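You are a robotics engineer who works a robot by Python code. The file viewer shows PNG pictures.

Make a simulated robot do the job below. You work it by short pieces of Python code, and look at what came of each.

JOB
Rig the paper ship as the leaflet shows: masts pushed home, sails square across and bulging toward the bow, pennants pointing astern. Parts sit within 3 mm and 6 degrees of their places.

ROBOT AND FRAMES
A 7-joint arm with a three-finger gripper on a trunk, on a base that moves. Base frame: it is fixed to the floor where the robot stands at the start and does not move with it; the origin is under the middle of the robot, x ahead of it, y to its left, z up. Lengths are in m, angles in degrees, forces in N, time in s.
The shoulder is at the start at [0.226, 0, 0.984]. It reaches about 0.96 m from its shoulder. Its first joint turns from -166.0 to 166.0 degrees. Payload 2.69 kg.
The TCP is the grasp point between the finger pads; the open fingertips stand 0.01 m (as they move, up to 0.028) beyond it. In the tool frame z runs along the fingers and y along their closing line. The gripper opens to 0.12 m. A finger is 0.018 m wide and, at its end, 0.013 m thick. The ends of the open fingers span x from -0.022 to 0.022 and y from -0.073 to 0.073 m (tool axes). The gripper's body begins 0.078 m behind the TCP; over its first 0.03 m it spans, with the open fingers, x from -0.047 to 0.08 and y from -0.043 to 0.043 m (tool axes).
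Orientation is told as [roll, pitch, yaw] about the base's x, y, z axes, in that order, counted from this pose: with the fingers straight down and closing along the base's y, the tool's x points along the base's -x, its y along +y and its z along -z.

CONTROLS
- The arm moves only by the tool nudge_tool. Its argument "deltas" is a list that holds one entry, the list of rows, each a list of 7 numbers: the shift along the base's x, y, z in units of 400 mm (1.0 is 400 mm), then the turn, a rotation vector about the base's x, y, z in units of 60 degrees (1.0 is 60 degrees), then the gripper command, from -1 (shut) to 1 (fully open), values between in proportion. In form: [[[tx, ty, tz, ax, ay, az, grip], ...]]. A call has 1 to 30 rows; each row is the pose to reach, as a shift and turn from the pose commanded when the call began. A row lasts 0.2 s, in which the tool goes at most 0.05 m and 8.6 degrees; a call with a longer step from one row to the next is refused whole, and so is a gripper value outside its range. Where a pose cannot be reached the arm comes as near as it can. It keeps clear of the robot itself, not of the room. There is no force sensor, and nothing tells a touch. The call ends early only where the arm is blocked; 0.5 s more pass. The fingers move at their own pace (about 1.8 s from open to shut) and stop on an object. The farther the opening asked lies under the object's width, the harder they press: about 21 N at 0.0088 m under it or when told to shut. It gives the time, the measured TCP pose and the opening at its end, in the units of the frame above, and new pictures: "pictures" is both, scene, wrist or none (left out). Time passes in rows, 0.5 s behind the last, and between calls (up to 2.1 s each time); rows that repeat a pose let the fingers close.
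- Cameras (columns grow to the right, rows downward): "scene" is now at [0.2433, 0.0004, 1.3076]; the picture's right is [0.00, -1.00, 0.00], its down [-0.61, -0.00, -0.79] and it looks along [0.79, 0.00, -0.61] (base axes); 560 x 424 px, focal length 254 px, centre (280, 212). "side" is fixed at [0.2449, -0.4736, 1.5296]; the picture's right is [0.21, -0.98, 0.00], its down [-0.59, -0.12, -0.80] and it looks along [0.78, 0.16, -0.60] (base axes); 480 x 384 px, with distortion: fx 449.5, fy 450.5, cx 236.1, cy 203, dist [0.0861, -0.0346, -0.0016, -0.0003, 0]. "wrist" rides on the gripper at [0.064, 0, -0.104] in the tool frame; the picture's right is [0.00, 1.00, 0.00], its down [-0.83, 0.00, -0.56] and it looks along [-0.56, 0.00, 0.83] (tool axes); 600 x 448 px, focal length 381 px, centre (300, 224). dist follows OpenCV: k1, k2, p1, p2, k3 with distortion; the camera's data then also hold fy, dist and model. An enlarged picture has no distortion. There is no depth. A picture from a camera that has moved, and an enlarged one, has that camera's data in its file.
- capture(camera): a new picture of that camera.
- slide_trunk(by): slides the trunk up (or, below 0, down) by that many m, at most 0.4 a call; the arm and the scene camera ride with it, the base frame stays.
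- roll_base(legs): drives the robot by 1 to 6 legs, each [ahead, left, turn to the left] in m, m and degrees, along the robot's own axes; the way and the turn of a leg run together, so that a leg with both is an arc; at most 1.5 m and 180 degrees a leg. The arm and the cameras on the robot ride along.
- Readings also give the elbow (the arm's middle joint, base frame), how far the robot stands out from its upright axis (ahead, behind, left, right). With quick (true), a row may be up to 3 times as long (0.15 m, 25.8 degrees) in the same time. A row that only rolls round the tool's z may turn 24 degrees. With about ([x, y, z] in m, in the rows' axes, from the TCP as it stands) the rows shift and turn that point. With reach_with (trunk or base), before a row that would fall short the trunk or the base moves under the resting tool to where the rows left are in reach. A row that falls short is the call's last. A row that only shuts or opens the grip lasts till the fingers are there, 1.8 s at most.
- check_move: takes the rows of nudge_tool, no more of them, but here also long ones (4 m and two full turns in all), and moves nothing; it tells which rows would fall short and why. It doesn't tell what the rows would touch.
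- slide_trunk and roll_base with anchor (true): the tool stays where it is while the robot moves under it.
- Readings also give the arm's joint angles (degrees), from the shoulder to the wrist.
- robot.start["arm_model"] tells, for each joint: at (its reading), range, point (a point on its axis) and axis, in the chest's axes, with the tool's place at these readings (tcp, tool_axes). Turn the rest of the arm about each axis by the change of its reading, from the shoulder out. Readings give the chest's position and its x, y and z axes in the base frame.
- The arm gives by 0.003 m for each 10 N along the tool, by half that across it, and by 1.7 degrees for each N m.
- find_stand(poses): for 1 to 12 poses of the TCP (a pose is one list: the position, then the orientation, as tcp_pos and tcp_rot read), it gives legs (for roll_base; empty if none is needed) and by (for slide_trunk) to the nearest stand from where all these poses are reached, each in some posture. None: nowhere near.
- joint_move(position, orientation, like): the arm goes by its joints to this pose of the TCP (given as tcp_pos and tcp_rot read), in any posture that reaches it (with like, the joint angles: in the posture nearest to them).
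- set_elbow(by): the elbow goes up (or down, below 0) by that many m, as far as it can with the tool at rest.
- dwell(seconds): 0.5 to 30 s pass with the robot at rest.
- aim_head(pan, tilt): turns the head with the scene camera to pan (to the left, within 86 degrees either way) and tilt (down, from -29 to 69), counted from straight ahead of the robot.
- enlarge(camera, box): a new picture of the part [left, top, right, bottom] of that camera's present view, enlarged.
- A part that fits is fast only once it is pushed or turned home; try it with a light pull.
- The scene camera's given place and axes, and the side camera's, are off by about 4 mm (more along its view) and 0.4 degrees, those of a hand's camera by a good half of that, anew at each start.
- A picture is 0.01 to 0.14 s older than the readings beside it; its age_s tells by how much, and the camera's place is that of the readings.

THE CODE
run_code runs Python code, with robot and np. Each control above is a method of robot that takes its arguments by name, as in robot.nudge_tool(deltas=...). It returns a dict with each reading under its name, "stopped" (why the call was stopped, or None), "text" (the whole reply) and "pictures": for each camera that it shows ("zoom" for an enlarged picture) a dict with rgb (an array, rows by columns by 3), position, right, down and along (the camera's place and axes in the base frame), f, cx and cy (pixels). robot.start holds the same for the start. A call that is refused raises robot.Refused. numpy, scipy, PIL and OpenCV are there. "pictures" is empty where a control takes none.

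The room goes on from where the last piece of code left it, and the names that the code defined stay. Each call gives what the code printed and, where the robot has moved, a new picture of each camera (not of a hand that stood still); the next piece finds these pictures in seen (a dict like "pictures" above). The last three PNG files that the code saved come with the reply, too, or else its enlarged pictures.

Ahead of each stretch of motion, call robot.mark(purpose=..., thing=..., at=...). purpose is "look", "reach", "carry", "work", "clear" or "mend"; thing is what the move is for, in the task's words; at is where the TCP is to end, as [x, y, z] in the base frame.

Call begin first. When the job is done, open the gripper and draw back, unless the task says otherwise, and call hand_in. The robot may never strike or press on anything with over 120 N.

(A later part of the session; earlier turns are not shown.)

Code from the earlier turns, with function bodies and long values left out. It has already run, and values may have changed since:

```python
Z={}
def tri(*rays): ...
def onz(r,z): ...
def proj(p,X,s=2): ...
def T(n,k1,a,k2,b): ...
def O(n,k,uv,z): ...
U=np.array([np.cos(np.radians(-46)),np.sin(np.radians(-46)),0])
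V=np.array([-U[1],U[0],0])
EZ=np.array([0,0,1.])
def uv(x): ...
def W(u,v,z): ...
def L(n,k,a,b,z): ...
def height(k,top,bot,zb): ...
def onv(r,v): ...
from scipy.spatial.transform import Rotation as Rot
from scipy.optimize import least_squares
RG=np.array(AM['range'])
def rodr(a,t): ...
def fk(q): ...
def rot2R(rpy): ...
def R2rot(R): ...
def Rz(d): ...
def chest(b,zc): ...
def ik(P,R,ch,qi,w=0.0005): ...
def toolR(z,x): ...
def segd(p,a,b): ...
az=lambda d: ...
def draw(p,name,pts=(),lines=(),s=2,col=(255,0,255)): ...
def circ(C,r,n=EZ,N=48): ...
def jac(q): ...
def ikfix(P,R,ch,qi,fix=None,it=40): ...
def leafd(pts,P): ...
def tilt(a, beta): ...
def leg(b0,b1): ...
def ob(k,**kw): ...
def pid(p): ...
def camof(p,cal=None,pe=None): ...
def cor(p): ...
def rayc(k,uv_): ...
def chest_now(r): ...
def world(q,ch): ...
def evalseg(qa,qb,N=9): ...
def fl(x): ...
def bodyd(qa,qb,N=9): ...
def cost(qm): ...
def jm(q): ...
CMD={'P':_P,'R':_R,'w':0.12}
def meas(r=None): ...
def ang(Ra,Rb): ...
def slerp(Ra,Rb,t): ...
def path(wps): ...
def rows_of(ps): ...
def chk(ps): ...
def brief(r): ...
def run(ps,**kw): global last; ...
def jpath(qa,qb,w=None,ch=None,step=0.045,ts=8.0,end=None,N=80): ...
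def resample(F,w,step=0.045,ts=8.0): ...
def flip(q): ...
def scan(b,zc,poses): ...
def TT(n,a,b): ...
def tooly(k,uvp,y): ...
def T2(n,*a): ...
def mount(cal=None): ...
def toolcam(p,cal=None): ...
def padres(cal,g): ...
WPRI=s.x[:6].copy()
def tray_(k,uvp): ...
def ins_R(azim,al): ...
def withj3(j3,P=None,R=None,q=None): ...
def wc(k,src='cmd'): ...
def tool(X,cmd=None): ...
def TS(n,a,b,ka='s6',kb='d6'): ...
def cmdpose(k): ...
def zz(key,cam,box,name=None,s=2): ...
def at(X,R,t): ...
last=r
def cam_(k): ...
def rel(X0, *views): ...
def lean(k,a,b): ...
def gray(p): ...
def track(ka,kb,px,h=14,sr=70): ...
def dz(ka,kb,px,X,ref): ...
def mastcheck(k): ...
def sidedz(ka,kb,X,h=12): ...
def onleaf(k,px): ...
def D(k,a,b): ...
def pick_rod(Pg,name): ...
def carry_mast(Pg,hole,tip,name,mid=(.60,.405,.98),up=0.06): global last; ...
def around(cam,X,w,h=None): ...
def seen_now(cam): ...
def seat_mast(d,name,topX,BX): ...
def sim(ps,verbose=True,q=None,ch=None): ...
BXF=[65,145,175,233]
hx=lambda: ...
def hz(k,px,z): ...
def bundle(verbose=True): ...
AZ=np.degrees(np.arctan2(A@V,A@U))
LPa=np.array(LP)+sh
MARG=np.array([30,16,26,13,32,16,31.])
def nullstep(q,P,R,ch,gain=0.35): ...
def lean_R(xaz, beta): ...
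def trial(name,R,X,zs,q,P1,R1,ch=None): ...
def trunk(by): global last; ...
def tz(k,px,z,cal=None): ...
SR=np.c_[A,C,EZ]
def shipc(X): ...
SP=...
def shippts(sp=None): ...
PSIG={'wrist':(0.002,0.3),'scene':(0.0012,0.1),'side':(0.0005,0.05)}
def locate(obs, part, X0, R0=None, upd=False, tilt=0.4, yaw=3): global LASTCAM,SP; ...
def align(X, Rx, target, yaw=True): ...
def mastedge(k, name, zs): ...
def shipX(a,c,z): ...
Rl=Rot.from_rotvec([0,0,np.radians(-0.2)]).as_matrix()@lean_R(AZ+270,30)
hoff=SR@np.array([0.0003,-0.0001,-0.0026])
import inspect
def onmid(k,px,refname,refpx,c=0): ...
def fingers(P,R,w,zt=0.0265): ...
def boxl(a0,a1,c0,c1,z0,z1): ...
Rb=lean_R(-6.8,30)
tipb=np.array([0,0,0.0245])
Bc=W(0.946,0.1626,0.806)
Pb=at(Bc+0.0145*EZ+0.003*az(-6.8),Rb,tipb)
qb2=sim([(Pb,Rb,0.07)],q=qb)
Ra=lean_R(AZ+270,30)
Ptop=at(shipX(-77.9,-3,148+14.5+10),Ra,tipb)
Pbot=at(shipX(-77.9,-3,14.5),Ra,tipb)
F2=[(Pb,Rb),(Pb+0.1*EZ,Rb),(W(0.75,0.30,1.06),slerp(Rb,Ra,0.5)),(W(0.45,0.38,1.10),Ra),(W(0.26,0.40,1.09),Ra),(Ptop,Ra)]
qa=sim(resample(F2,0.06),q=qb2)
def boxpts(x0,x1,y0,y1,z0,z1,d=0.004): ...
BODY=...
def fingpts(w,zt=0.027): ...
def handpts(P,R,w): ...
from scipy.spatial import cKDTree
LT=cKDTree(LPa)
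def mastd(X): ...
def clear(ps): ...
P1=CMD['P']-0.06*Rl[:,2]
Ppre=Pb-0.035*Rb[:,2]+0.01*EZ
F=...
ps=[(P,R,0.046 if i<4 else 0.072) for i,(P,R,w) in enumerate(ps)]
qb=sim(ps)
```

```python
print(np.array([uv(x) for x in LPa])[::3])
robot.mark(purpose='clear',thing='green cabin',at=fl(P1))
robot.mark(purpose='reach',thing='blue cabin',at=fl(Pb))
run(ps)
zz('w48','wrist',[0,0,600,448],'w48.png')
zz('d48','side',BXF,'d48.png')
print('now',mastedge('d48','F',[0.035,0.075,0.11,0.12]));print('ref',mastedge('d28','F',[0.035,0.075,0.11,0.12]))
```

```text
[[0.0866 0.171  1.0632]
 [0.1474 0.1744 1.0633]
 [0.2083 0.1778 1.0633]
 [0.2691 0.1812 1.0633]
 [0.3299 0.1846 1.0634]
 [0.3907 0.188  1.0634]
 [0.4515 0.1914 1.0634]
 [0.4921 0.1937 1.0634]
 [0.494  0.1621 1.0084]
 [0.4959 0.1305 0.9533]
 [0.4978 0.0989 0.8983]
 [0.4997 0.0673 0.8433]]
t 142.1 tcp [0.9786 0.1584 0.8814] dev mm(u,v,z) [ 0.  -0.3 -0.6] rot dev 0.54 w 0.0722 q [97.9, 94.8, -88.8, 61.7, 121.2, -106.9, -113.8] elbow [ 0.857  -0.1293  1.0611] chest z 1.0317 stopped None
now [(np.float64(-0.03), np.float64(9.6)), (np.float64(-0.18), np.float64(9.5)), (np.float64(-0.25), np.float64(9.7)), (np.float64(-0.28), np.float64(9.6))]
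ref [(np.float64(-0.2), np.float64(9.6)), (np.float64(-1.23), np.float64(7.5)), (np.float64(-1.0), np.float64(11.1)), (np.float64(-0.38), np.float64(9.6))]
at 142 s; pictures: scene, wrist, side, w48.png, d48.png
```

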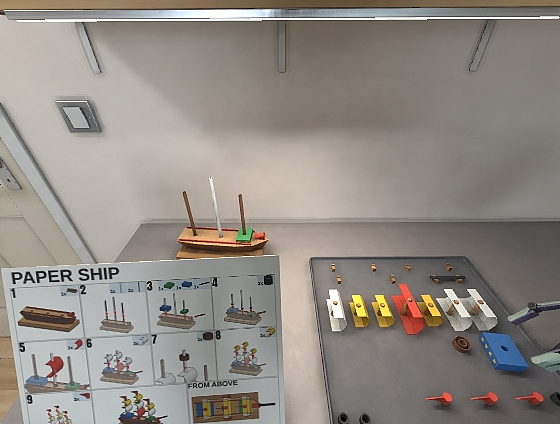

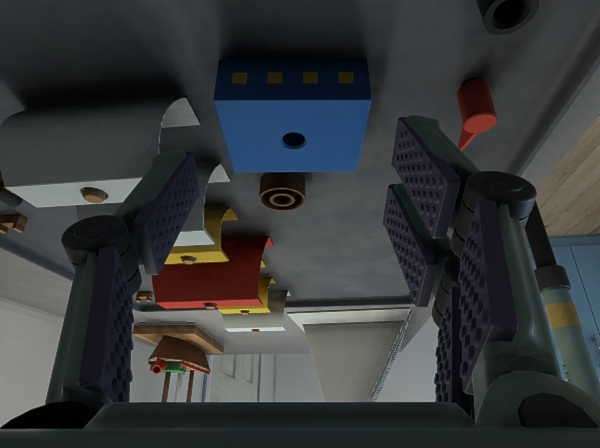

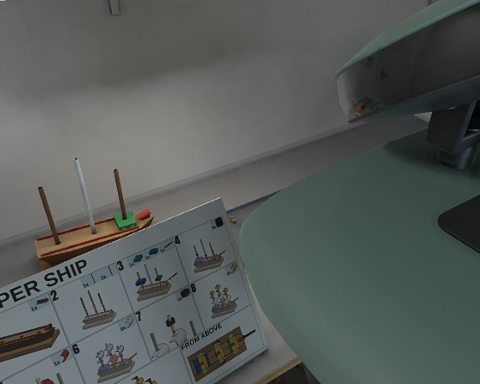

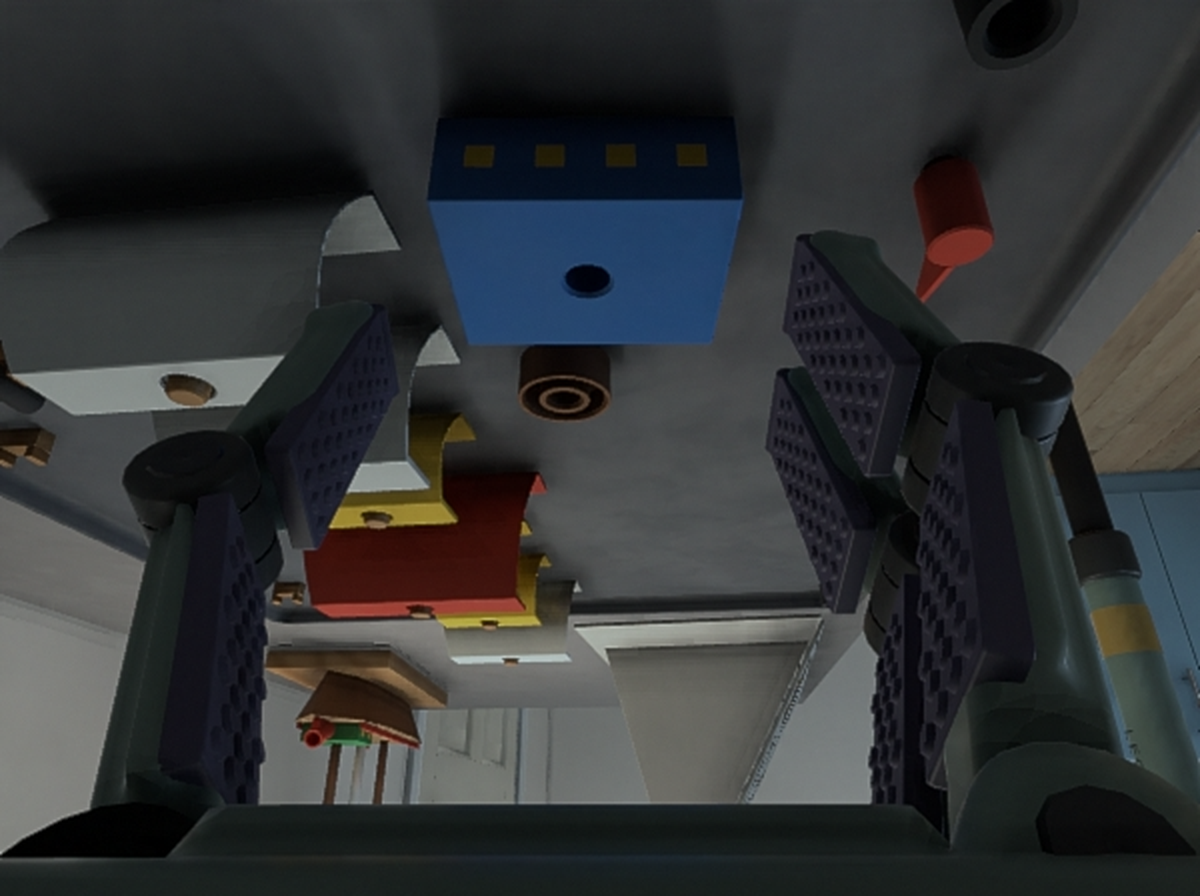

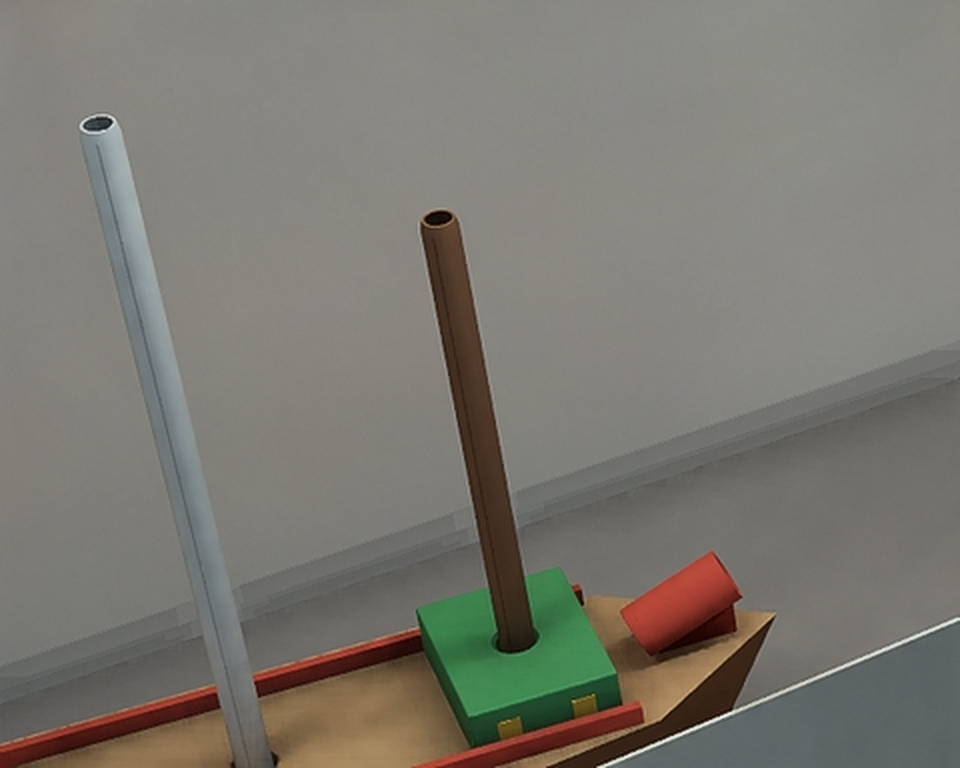

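```python
zz('s48a','scene',[440,310,560,401],'s48a.png')
zz('s48b','scene',[410,255,500,323],'s48b.png')
zz('w48b','wrist',[195,40,395,190],'w48b.png')
zz('s48c','scene',[440,333,560,424],None)
zz('s48d','scene',[170,170,280,253],None)
zz('s48e','scene',[320,356,410,424],None)
zz('s48f','scene',[320,270,410,338],None)
zz('s48g','scene',[410,275,500,343],None)
zz('w48c','wrist',[400,0,600,150],None)
zz('w48d','wrist',[0,80,240,260],None)
zz('w48e','wrist',[240,160,330,228],None)
```

```text
at 142 s; pictures: s48a.png, s48b.png, w48b.png
```

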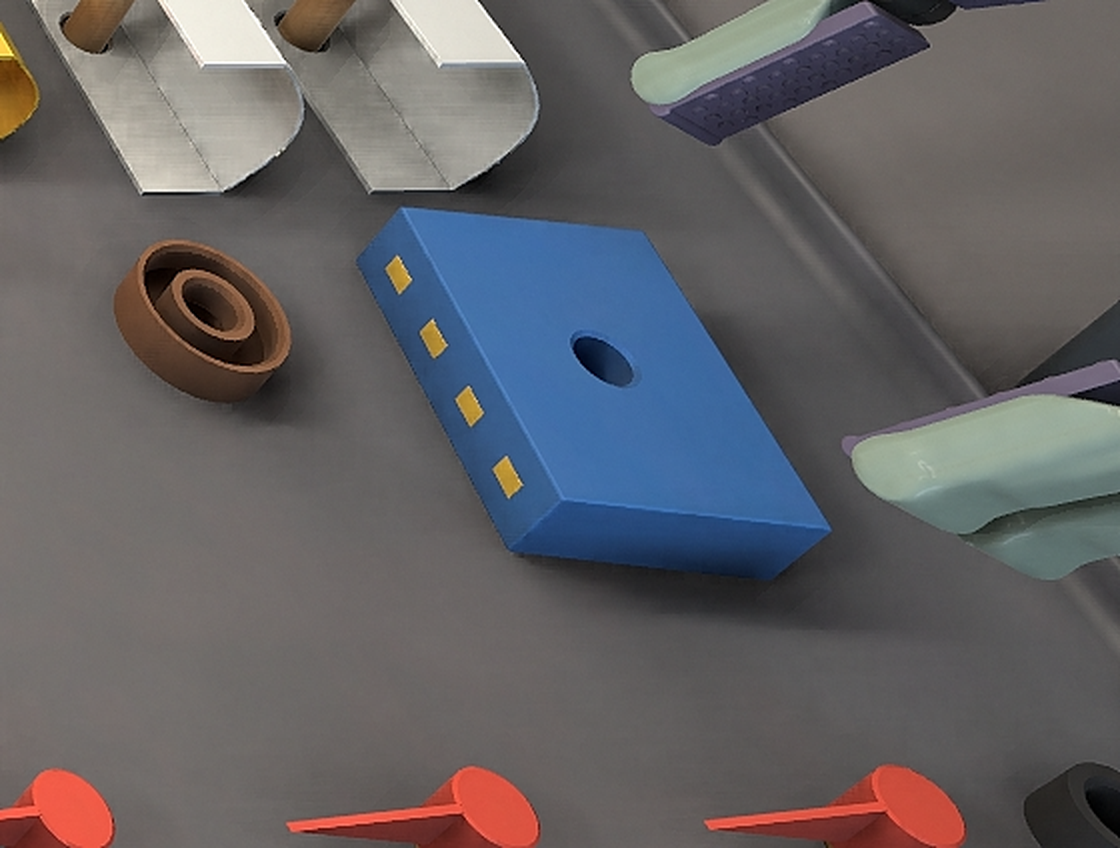

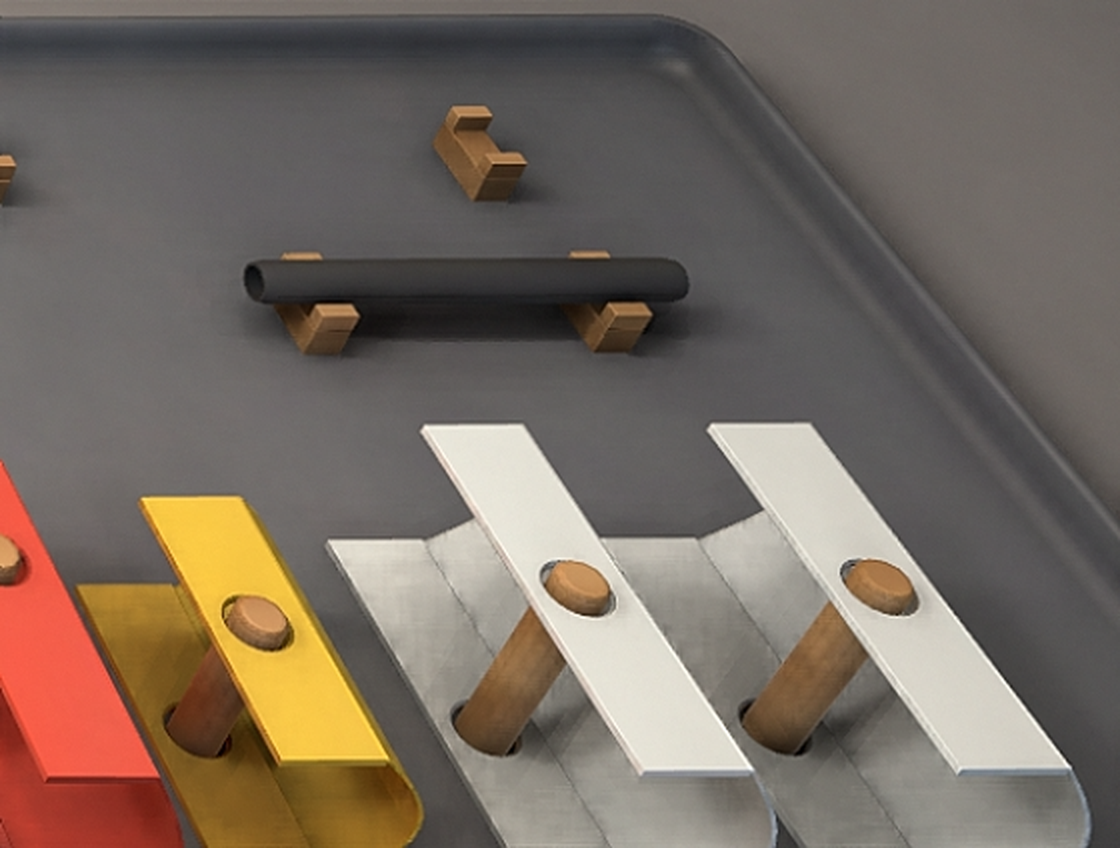

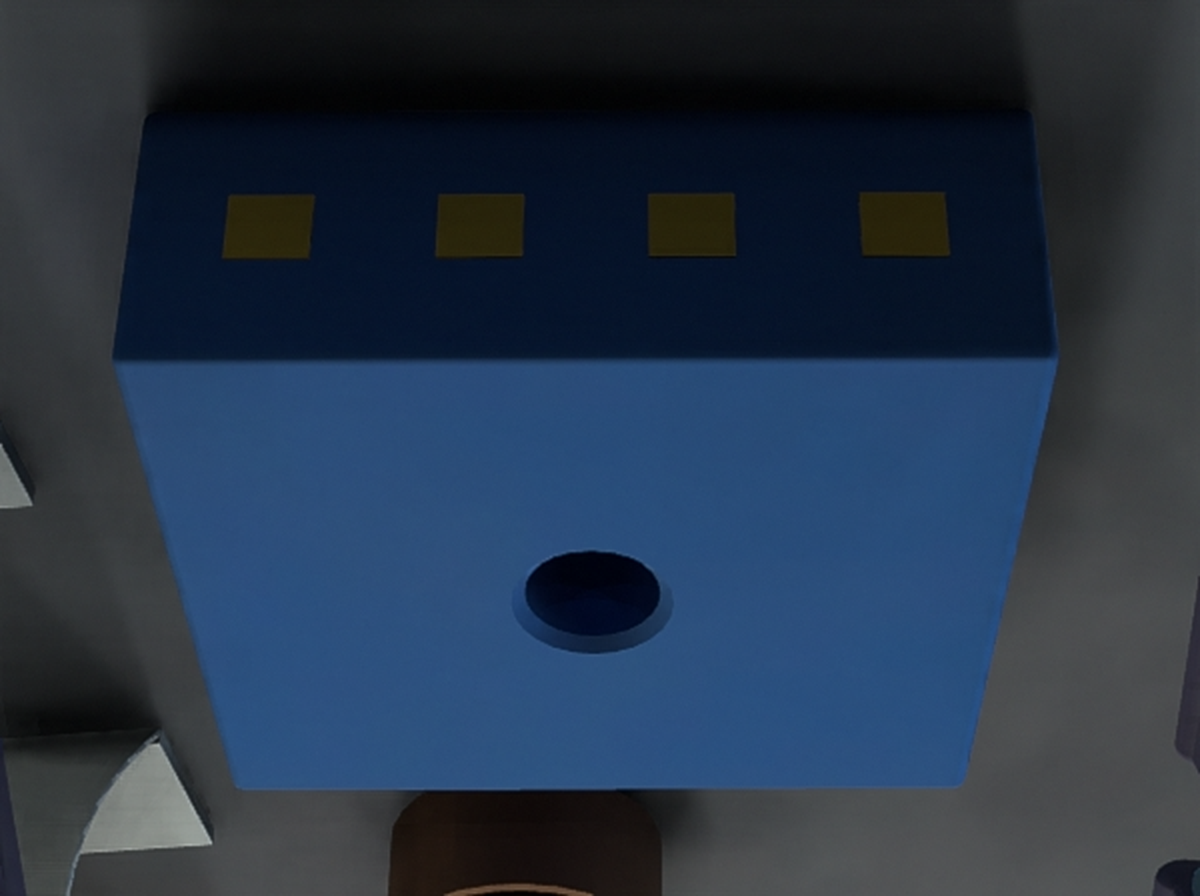

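```python
ow={(1,1,1):(113,360),(1,-1,1):(1058,356),(-1,1,1):(236,790),(-1,-1,1):(964,787),(1,1,0):(146,115),(1,-1,0):(1031,111),(0,0,1):(593,602)}
os_={(-1,1,1):(402,207),(1,1,1):(645,231),(1,-1,1):(831,530),(-1,-1,1):(561,498),(-1,1,0):(356,260),(-1,-1,0):(510,553),(1,-1,0):(771,580),(0,0,1):(605,358)}
def cub(x,k): return W(x[0],x[1],0.806)+az(x[2])*k[0]*x[3]/2+az(x[2]+90)*k[1]*x[4]/2+EZ*k[2]*x[5]
def shiftcam(p,e):
    q=dict(p);R=Rot.from_rotvec(e[3:]).as_matrix();q.update(position=p['position']+e[:3],right=R@p['right'],down=R@p['down'],along=R@p['along']);return q
def f(x):
    cw=shiftcam(cam_('w48b'),x[6:12]);cs=cam_('s48a')
    return np.concatenate([(proj(cw,cub(x,k))-v)/2 for k,v in ow.items()]+[(proj(cs,cub(x,k))-v)/1.5 for k,v in os_.items()]+[x[6:9]/0.003,np.degrees(x[9:12])/0.5])
s=least_squares(f,np.r_[0.946,0.1626,-6.8,0.051,0.062,0.022,np.zeros(6)],x_scale=[.001,.001,1,.001,.001,.001]+[.001]*3+[.01]*3);x=s.x
print(x[:6],'cam shift uvz',np.round(np.array([x[6:9]@U,x[6:9]@V,x[8]])*1000,1),np.round(np.degrees([x[9:12]@U,x[9:12]@V,x[11]]),2),np.round(s.fun,1))
xb=x.copy()
draw(cam_('s48a'),'a.png',lines=fingers(CMD['P'],CMD['R'],0.0722,0.022))
draw(cam_('w48'),'b.png',lines=fingers(CMD['P'],CMD['R'],0.0722,0.022))
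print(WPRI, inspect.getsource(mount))
```

```text
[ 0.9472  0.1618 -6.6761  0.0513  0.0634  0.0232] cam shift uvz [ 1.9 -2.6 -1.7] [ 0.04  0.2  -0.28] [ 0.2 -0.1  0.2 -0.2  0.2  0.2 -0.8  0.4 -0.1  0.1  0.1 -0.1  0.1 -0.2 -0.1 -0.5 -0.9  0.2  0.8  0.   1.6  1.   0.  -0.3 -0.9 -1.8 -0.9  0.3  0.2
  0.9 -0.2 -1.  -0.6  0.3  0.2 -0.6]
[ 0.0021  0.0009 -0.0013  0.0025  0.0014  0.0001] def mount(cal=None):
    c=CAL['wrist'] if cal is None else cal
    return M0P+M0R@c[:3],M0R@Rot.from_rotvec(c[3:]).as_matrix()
at 142 s; pictures: a.png, b.png
```

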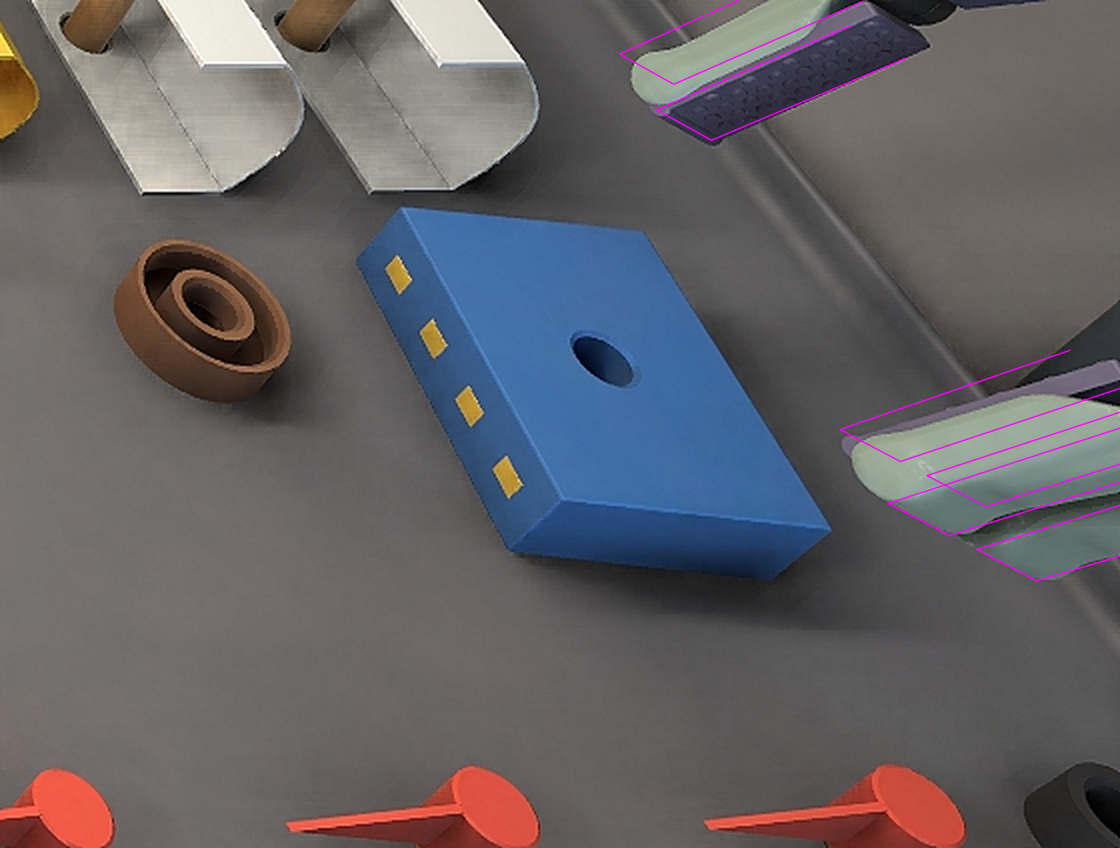

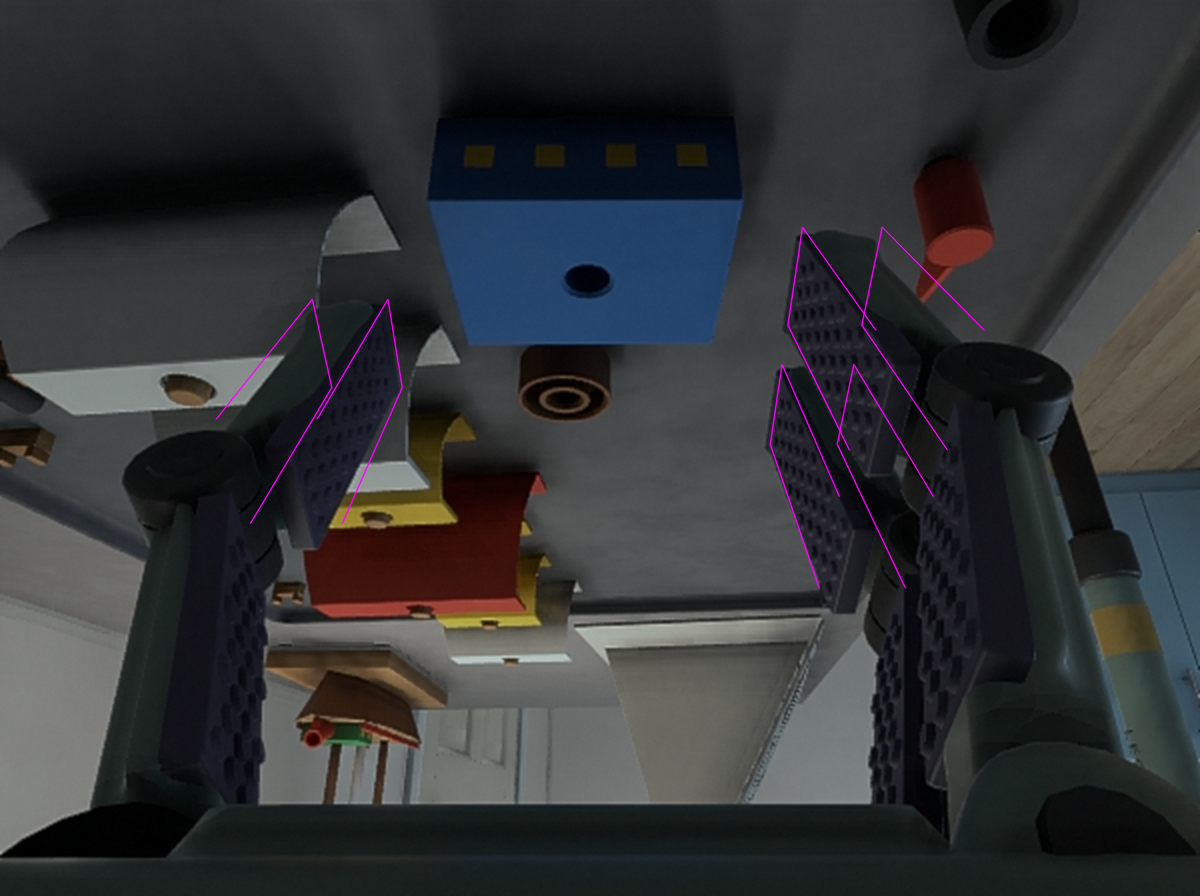

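```python
def tocmd(X,key,e):
    # a true point as the commanded hand frame sees it (undo the fitted camera shift)
    c=cam_(key);R=Rot.from_rotvec(e[3:]).as_matrix();return c['position']+R.T@(X-c['position']-e[:3])
Bc=tocmd(cub(xb,(0,0,0)),'w48b',xb[6:12]);d=tocmd(cub(xb,(1,0,0)),'w48b',xb[6:12])-Bc
yb=np.degrees(np.arctan2(d@V,d@U));print(uv(Bc),yb)
Rb=lean_R(yb,30);tipb=np.array([0,0,0.0235])
Pb=at(Bc+0.0145*EZ+0.003*az(yb),Rb,tipb);print(uv(Pb))
robot.mark(purpose='reach',thing='blue cabin',at=fl(Pb))
ps=path([(Pb-0.012*Rb[:,2],Rb,0.069,0.018),(Pb,None,None,0.007),(None,None,None),(None,None,0.0615)])
sim(ps);run(ps)
zz('w49','wrist',[120,40,480,309],'w49.png')
```

```text
[0.9457 0.1636 0.8072] -6.397472726547028
[0.9604 0.162  0.8421]
sim: n 6 q [ 100.   94.  -93.   68.  122. -101. -113.] elbow [ 0.8582 -0.1388  1.0536] min elbow z 1.051 leaf 0.251 err 0.0000 wrist top 0.000 margin 10
t 143.8 tcp [0.961  0.1619 0.8415] dev mm(u,v,z) [ 0.6 -0.1 -0.6] rot dev 0.22 w 0.0638 q [99.6, 91.0, -89.3, 67.6, 118.7, -103.3, -111.6] elbow [ 0.8582 -0.1396  1.0381] chest z 1.0317 stopped None
at 144 s; pictures: scene, wrist, side, w49.png
```

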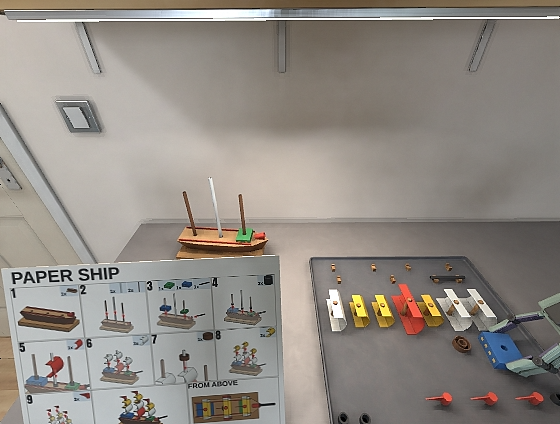

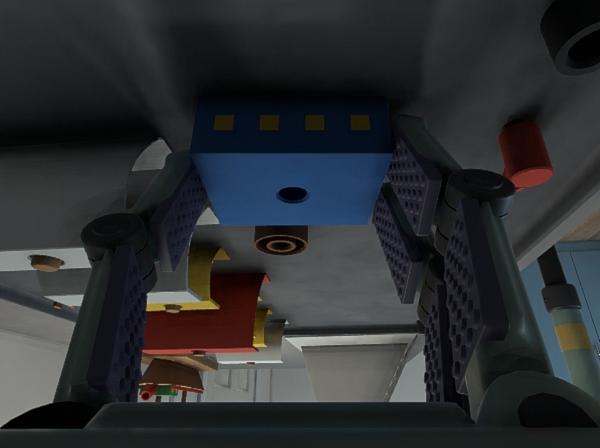

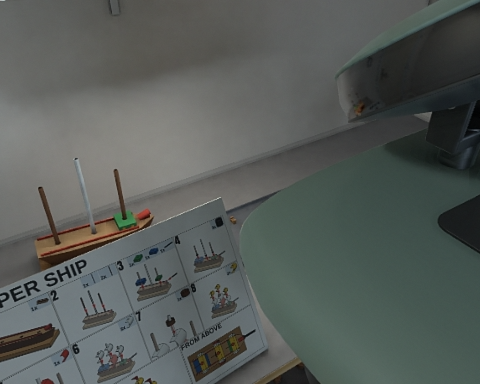

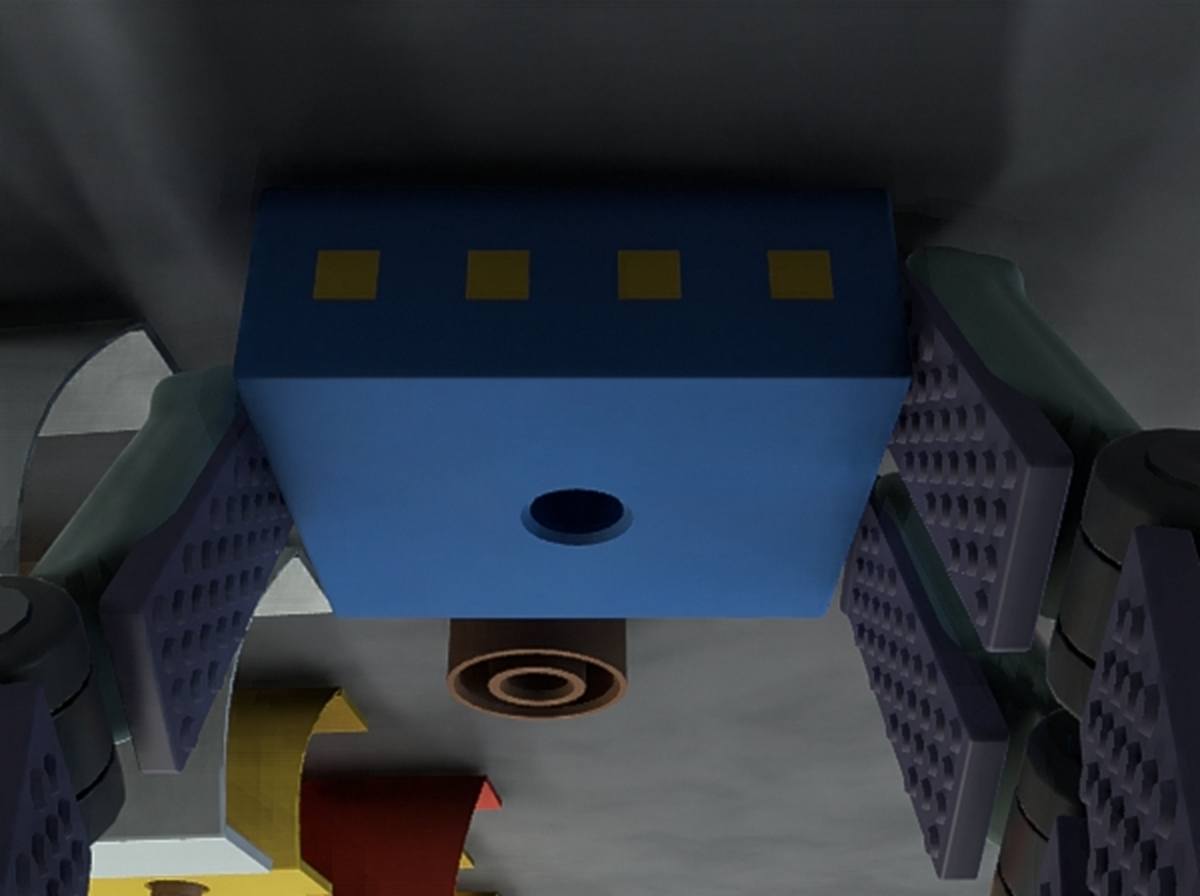

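```python
e_=np.array([uv(LPa[0]),[0.4921,0.1937,1.0634],uv(LPa[-1])])
LD=np.array([W(*(a+(b-a)*t)) for a,b in zip(e_,e_[1:]) for t in np.linspace(0,1,100)]);LT=cKDTree(LD)
botB=tool(Bc);Ra=lean_R(AZ+270,30)
Ptop=at(shipX(-77.9,0,147.9+7)-hoff,Ra,botB)
Pl=Pb+0.07*EZ-0.01*U
F2=[(Pb+0.015*EZ,Rb),(Pl,slerp(Rb,Ra,0.04)),(W(0.76,0.29,1.02),slerp(Rb,Ra,0.55)),(W(0.48,0.385,1.065),Ra),(W(0.27,0.39,1.065),Ra),(W(0.24,0.42,1.062),Ra),(Ptop,Ra)]
ps=path([(Pb+0.015*EZ,Rb,None,0.015)])+resample(F2,CMD['w'])
qa=sim(ps);clear(ps);chk(ps);print(uv(Ptop),botB)
robot.mark(purpose='carry',thing='blue cabin',at=fl(at(shipX(-77.9,0,0)-hoff,Ra,botB)))
run(ps)
def shots(n,X,h=34,wb=(120,40,480,309),side=None):
    r=robot.capture(camera='scene');p=r['pictures']['scene'];c=proj(p,X,1);w_=h*560/424
    zz('s%s'%n,'scene',[int(c[0]-w_),int(c[1]-h),int(c[0]+w_),int(c[1]+h)],'s%s.png'%n)
    if wb: zz('w%s'%n,'wrist',list(wb),'w%s.png'%n)
    if side: zz('d%s'%n,'side',list(side),'d%s.png'%n)
shots(50,shipX(10,0,90),h=45,wb=(0,0,600,448),side=(0,140,165,272))
```

```text
sim: n 22 q [ 16. 112. -80.  85.  82. -95.  75.] elbow [0.5534 0.215  1.172 ] min elbow z 1.049 leaf 0.105 err 0.0000 wrist top 1.257 margin 3
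hand: leaflet 0.070 masts mm {'A': np.float64(31.7), 'M': np.float64(27.9), 'F': np.float64(57.4)} lowest z 0.8227
every row is in reach
[0.2394 0.4646 1.0529] [0.0047 0.     0.0376]
t 148.8 tcp [0.2372 0.4634 1.054 ] dev mm(u,v,z) [-2.2 -1.2  1.1] rot dev 0.14 w 0.0638 q [15.7, 111.6, -79.3, 84.9, 81.4, -94.9, 74.9] elbow [0.5524 0.213  1.1719] chest z 1.0327 stopped None
at 149 s; pictures: scene, wrist, side, s50.png, w50.png, d50.png
```

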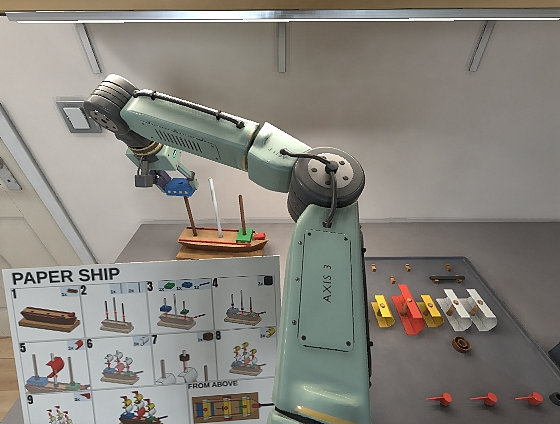

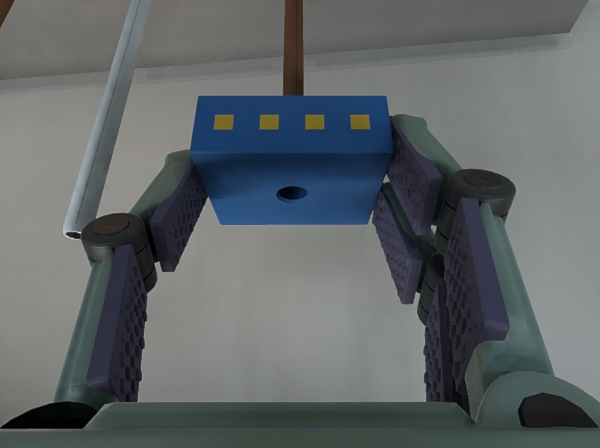

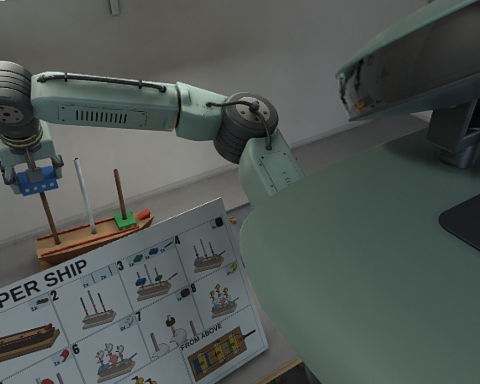

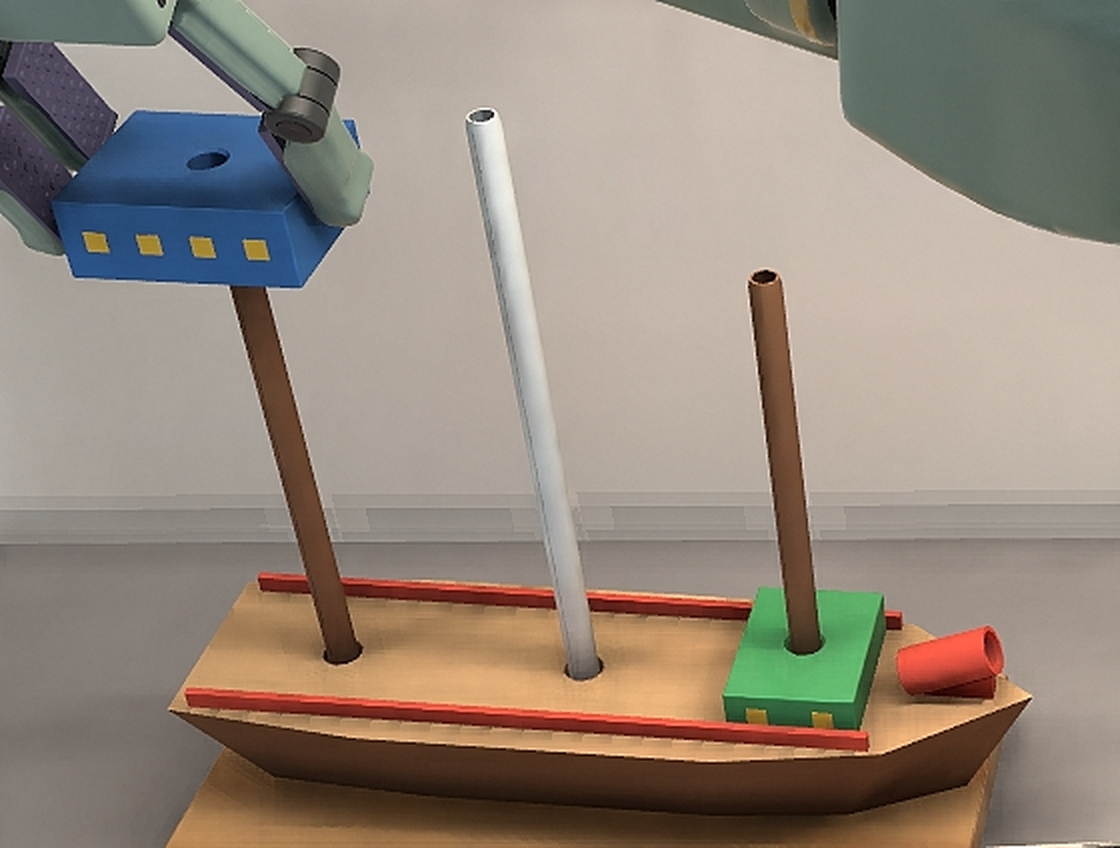

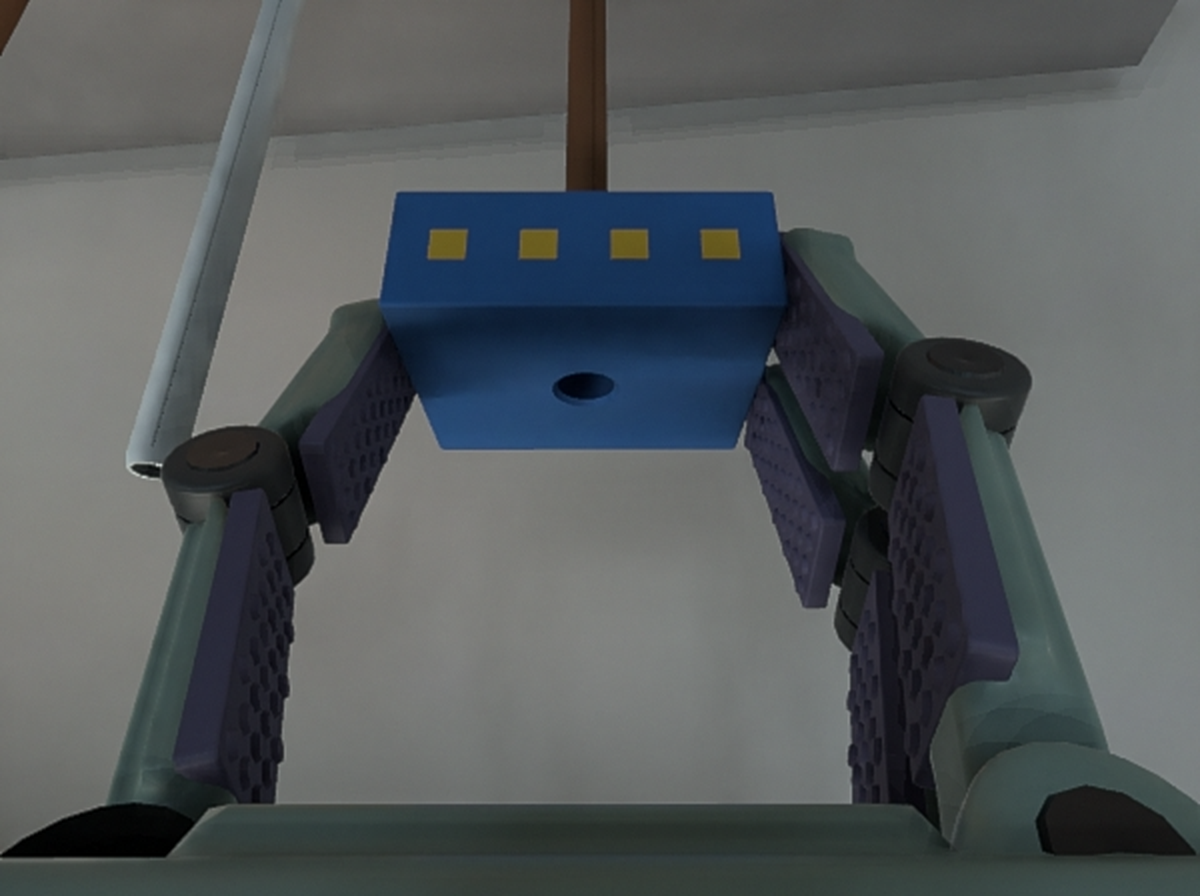

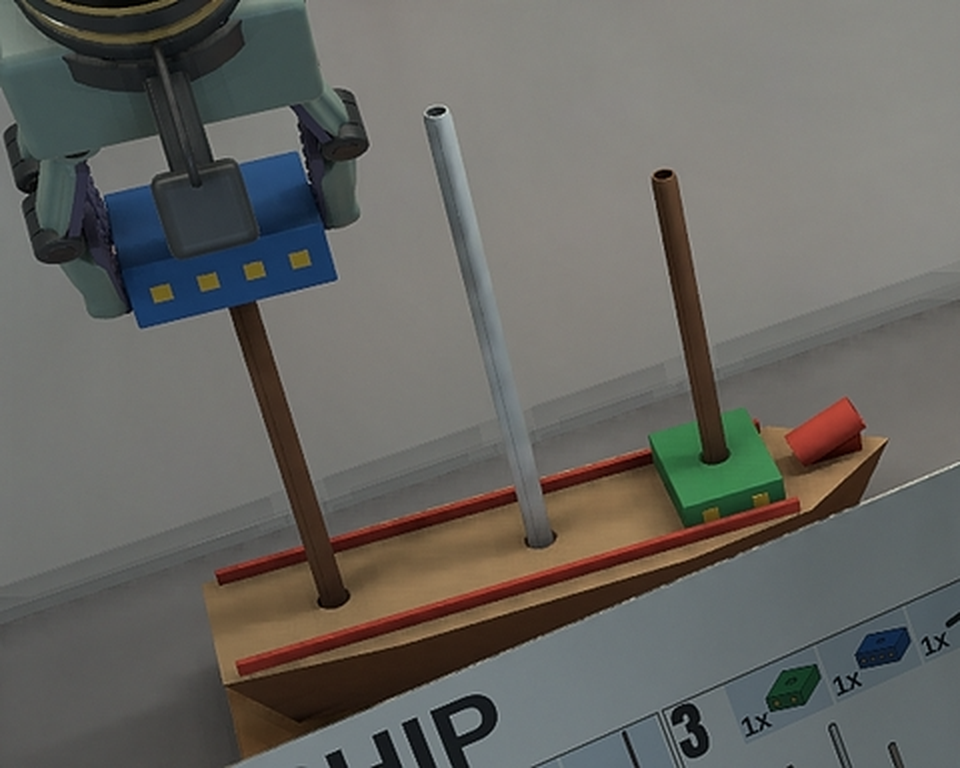

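```python
def locate(obs,part,X0,R0=None,upd=False,tilt=0.4,yaw=3):
    # obs: {key:{name:pixel}}; names 'lA','lM','lF' hold lists of pixels on that mast's axis
    global SP,LASTCAM
    R0=SR if R0 is None else R0
    cams=sorted({Z[k]['cam'] for k in obs});base={k:cam_(k) for k in obs}
    def cam(k,e):
        p=base[k];R=np.c_[p['right'],p['down'],p['along']];q=dict(p);R2_=R@Rot.from_rotvec(e[3:]).as_matrix()
        q.update(position=p['position']+R@e[:3],right=R2_[:,0],down=R2_[:,1],along=R2_[:,2]);return q
    def f(x,show=False):
        pts=shippts(SP+x[6:13]);Rp_=Rot.from_rotvec(x[3:6]).as_matrix()@R0
        pts.update({n:X0+x[:3]+Rp_@np.array(v) for n,v in part.items()});r=[]
        for k,o in obs.items():
            i=13+6*cams.index(Z[k]['cam']);c=cam(k,x[i:i+6]);sg=2.0 if Z[k]['cam']=='wrist' else 1.0
            for n,px in o.items():
                if n in('lA','lM','lF'):
                    a,b=proj(c,pts['h'+n[1]]),proj(c,pts['t'+n[1]]);t=(b-a)/np.linalg.norm(b-a);e=(np.array(px,float)-a)@np.array([-t[1],t[0]])
                else:e=proj(c,pts[n])-px
                r.append(e/sg)
                if show and np.abs(e).max()>3:print('  out',k,n,np.round(e,1))
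        r+=[x[:3]/0.02,np.degrees(x[3:5])/tilt,[np.degrees(x[5])/yaw],x[6:13]/0.0003]
        for j,c in enumerate(cams):r+=[x[13+6*j:16+6*j]/PSIG[c][0],np.degrees(x[16+6*j:19+6*j])/PSIG[c][1]]
        return np.concatenate(r)
    s=least_squares(f,np.zeros(13+6*len(cams)),x_scale=0.001,loss='soft_l1',f_scale=2);x=s.x;f(x,True)
    cov=np.linalg.inv(s.jac.T@s.jac)
    if upd:SP=SP+x[6:13]
    LASTCAM={k:cam(k,x[13+6*cams.index(Z[k]['cam']):][:6]) for k in obs}
    X=X0+x[:3];Rp_=Rot.from_rotvec(x[3:6]).as_matrix()@R0
    rv=np.degrees(Rot.from_matrix(SR.T@Rp_).as_rotvec())
    print('part in ship mm',np.round(shipc(X)*1000,2),'sd',np.round(np.sqrt(np.diag(SR.T@cov[:3,:3]@SR))*1000,2),'rot deg',np.round(rv,2),'ship',np.round((SP if upd else SP+x[6:13])*1000,1))
    if 'wrist' in cams:
        k=[k for k in obs if Z[k]['cam']=='wrist'][0];print('  hand camera true-cmd (a,c,z) mm',np.round(SR.T@(LASTCAM[k]['position']-base[k]['position'])*1000,1),np.round(np.degrees(x[13+6*cams.index('wrist'):][3:6]),2))
    return X,Rp_
print(PSIG)
L_,W_,H_=0.0634/2,0.0513/2,0.0232
partB=dict(tns=(-L_,-W_,H_),tnb=(L_,-W_,H_),tfs=(-L_,W_,H_),tfb=(L_,W_,H_),bns=(-L_,-W_,0),bnb=(L_,-W_,0),hole=(0,0,H_))
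obs={'s50':dict(tns=(53,201),tnb=(284,210),tfs=(136,111),tfb=(354,120),bns=(72,276),bnb=(302,288),hole=(208,159),tM=(482,116),tF=(765,277),hA=(342,653),hM=(584,668),bow=(1031,698),stR=(169,711),stL=(249,583),lA=[(249,290)]),
'd50':dict(tfs=(105,195),tfb=(299,153),bns=(140,328),bnb=(337,279),tM=(436,111),tF=(665,175),hA=(333,598),hM=(541,539),bow=(887,438),stR=(224,685),stL=(204,587),lA=[(243,308)]),
'w50':dict(tnb=(381,303),tns=(786,304),tfb=(441,449),tfs=(736,449),bnb=(397,192),bns=(772,192),hole=(584,388),tM=(149,468),lA=[(587,188),(588.5,2)],lM=[(283,2),(179,380)])}
X,Rx=locate(obs,partB,shipX(-77.9,0,155),tilt=0.7)
print(mastedge('d50','A',[0.03,0.06,0.09,0.12]))
```

```text
{'wrist': (0.002, 0.3), 'scene': (0.0012, 0.1), 'side': (0.0005, 0.05)}
part in ship mm [-78.38  -3.23 155.63] sd [0.19 0.4  0.29] rot deg [-0.6   0.11  0.2 ] ship [ -78.1   72.1  141.4 -121.5  -30.9  148.   194.3]
  hand camera true-cmd (a,c,z) mm [-0.6 -3.1 -1.1] [ 0.11  0.14 -0.03]
[(np.float64(-0.35), np.float64(10.1)), (np.float64(-0.43), np.float64(9.9)), (np.float64(-0.5), np.float64(10.0)), (np.float64(-0.53), np.float64(9.9))]
at 149 s; pictures: none, as the robot has not moved
```

```python
Pn,Rn=align(X,Rx,shipX(-78.1,-0.1,155.6))
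Pbot=Pn-0.1545*EZ
dn=resample([(Pn,Rn),(Pbot,Rn)],0.06,0.015)
sim(dn)
for j3 in (-72,-65,-58):
    q,e,pts=withj3(j3);print(j3,np.round(q),uv(pts[3]));sim(dn,q=q)
print(MARG)
# real clearance of the arm's tubes
q=sim(dn,verbose=False);pts=world(q,chest_now(last))[2];print([uv(p) for p in pts])
for a,b in [(pts[1],pts[3]),(pts[3],pts[5])]:
    t=np.clip((LD-a)@(b-a)/((b-a)@(b-a)),0,1);d=np.linalg.norm(LD-a-t[:,None]*(b-a),axis=1);i=d.argmin();print(d[i],t[i],uv(LD[i]))
```

```text
sim: n 11 q [ 18. 100. -89.  94.  70. -86.  83.] elbow [0.57   0.2335 1.0958] min elbow z 1.096 leaf 0.071 err 0.0000 wrist top 1.243 margin 14
-72 [  14.  104.  -72.   85.   73. -102.   73.] [0.5463 0.2289 1.1332]
sim: n 11 q [ 17.  93. -83.  94.  64. -93.  81.] elbow [0.5687 0.2386 1.0567] min elbow z 1.057 leaf 0.063 err 0.0000 wrist top 1.243 margin 14
-65 [  11.   98.  -65.   85.   65. -108.   70.] [0.5341 0.2387 1.0983]
sim: n 11 q [ 17.  89. -79.  94.  60. -96.  79.] elbow [0.5657 0.24   1.0355] min elbow z 1.035 leaf 0.047 err 0.0000 wrist top 1.243 margin 9
-58 [   8.   92.  -58.   85.   56. -114.   67.] [0.5172 0.2446 1.0659]
sim: n 11 q [ 16.  87. -77.  94.  57. -98.  78.] elbow [0.5624 0.2404 1.0201] min elbow z 1.020 leaf 0.029 err 0.0000 wrist top 1.243 margin 3
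[30. 16. 26. 13. 32. 16. 31.]
[array([ 0.4965, -0.1151,  1.1327]), array([ 0.4965, -0.1151,  1.0327]), array([ 0.5286, -0.0137,  1.0515]), array([0.57  , 0.2335, 1.0958]), array([0.4659, 0.2939, 1.1021]), array([0.2278, 0.3507, 1.1022]), array([0.2314, 0.3855, 1.0416])]
0.07156182636999199 0.8346722861031441 [0.4921 0.1937 1.0634]
0.07123603321899814 0.1664218992524453 [0.4921 0.1937 1.0634]
at 149 s; pictures: none, as the robot has not moved
```

```python
for j3 in (-84,-88,-91):
    q,e,pts=withj3(j3);print(j3,np.round(q),uv(pts[3]));sim(dn,q=q)
# raising it half-way down
half=dn[:5];q=sim(half)
for dj in (-6,-10):
    q2,e,pts=withj3(q[2]+dj,half[-1][0],half[-1][1],q);print(np.round(q2),uv(pts[3]));sim(dn[5:],q=q2)
```

```text
-84 [ 16. 116. -84.  85.  86. -90.  75.] [0.5536 0.2041 1.1932]
sim: n 11 q [ 18. 103. -92.  94.  73. -84.  84.] elbow [0.569  0.2308 1.1099] min elbow z 1.110 leaf 0.076 err 0.0000 wrist top 1.243 margin 10
-88 [ 17. 120. -88.  85.  90. -87.  75.] [0.5522 0.1943 1.2118]
sim: n 11 q [ 18. 104. -93.  94.  74. -82.  85.] elbow [0.5681 0.2291 1.1181] min elbow z 1.118 leaf 0.079 err 0.0000 wrist top 1.243 margin 7
-91 [ 17. 122. -91.  85.  93. -84.  75.] [0.5501 0.1867 1.225 ]
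sim: n 11 q [ 18. 105. -94.  94.  75. -82.  85.] elbow [0.5675 0.228  1.1228] min elbow z 1.123 leaf 0.080 err 0.0000 wrist top 1.243 margin 5
sim: n 5 q [ 17. 106. -83.  90.  76. -91.  79.] elbow [0.5633 0.2253 1.1355] min elbow z 1.135 leaf 0.085 err 0.0000 wrist top 1.243 margin 14
[ 17. 112. -89.  90.  83. -85.  80.] [0.5622 0.2139 1.1682]
sim: n 6 q [ 18. 105. -94.  94.  75. -81.  85.] elbow [0.567  0.2273 1.1261] min elbow z 1.126 leaf 0.082 err 0.0000 wrist top 1.172 margin 13
[ 17. 116. -93.  90.  86. -81.  80.] [0.559  0.2053 1.1887]
sim: n 6 q [ 17. 107. -96.  94.  77. -79.  86.] elbow [0.5651 0.2246 1.1365] min elbow z 1.137 leaf 0.087 err 0.0000 wrist top 1.172 margin 10
at 149 s; pictures: none, as the robot has not moved
```

```python
Pn2=Pn-0.0055*EZ
run(path([(Pn2,Rn,None,0.004)]))
def retrack(obs,newkeys,boxes=None):
    pass
shots(51,shipX(10,0,90),h=45,wb=(0,0,600,448),side=(0,140,165,272))
```

```text
t 149.6 tcp [0.2387 0.4674 1.0491] dev mm(u,v,z) [-1.3 -0.3  1.8] rot dev 0.29 w 0.0638 q [15.9, 111.0, -79.6, 85.0, 80.8, -94.3, 74.7] elbow [0.5552 0.2137 1.1675] chest z 1.0326 stopped None
at 150 s; pictures: scene, wrist, side, s51.png, w51.png, d51.png
```

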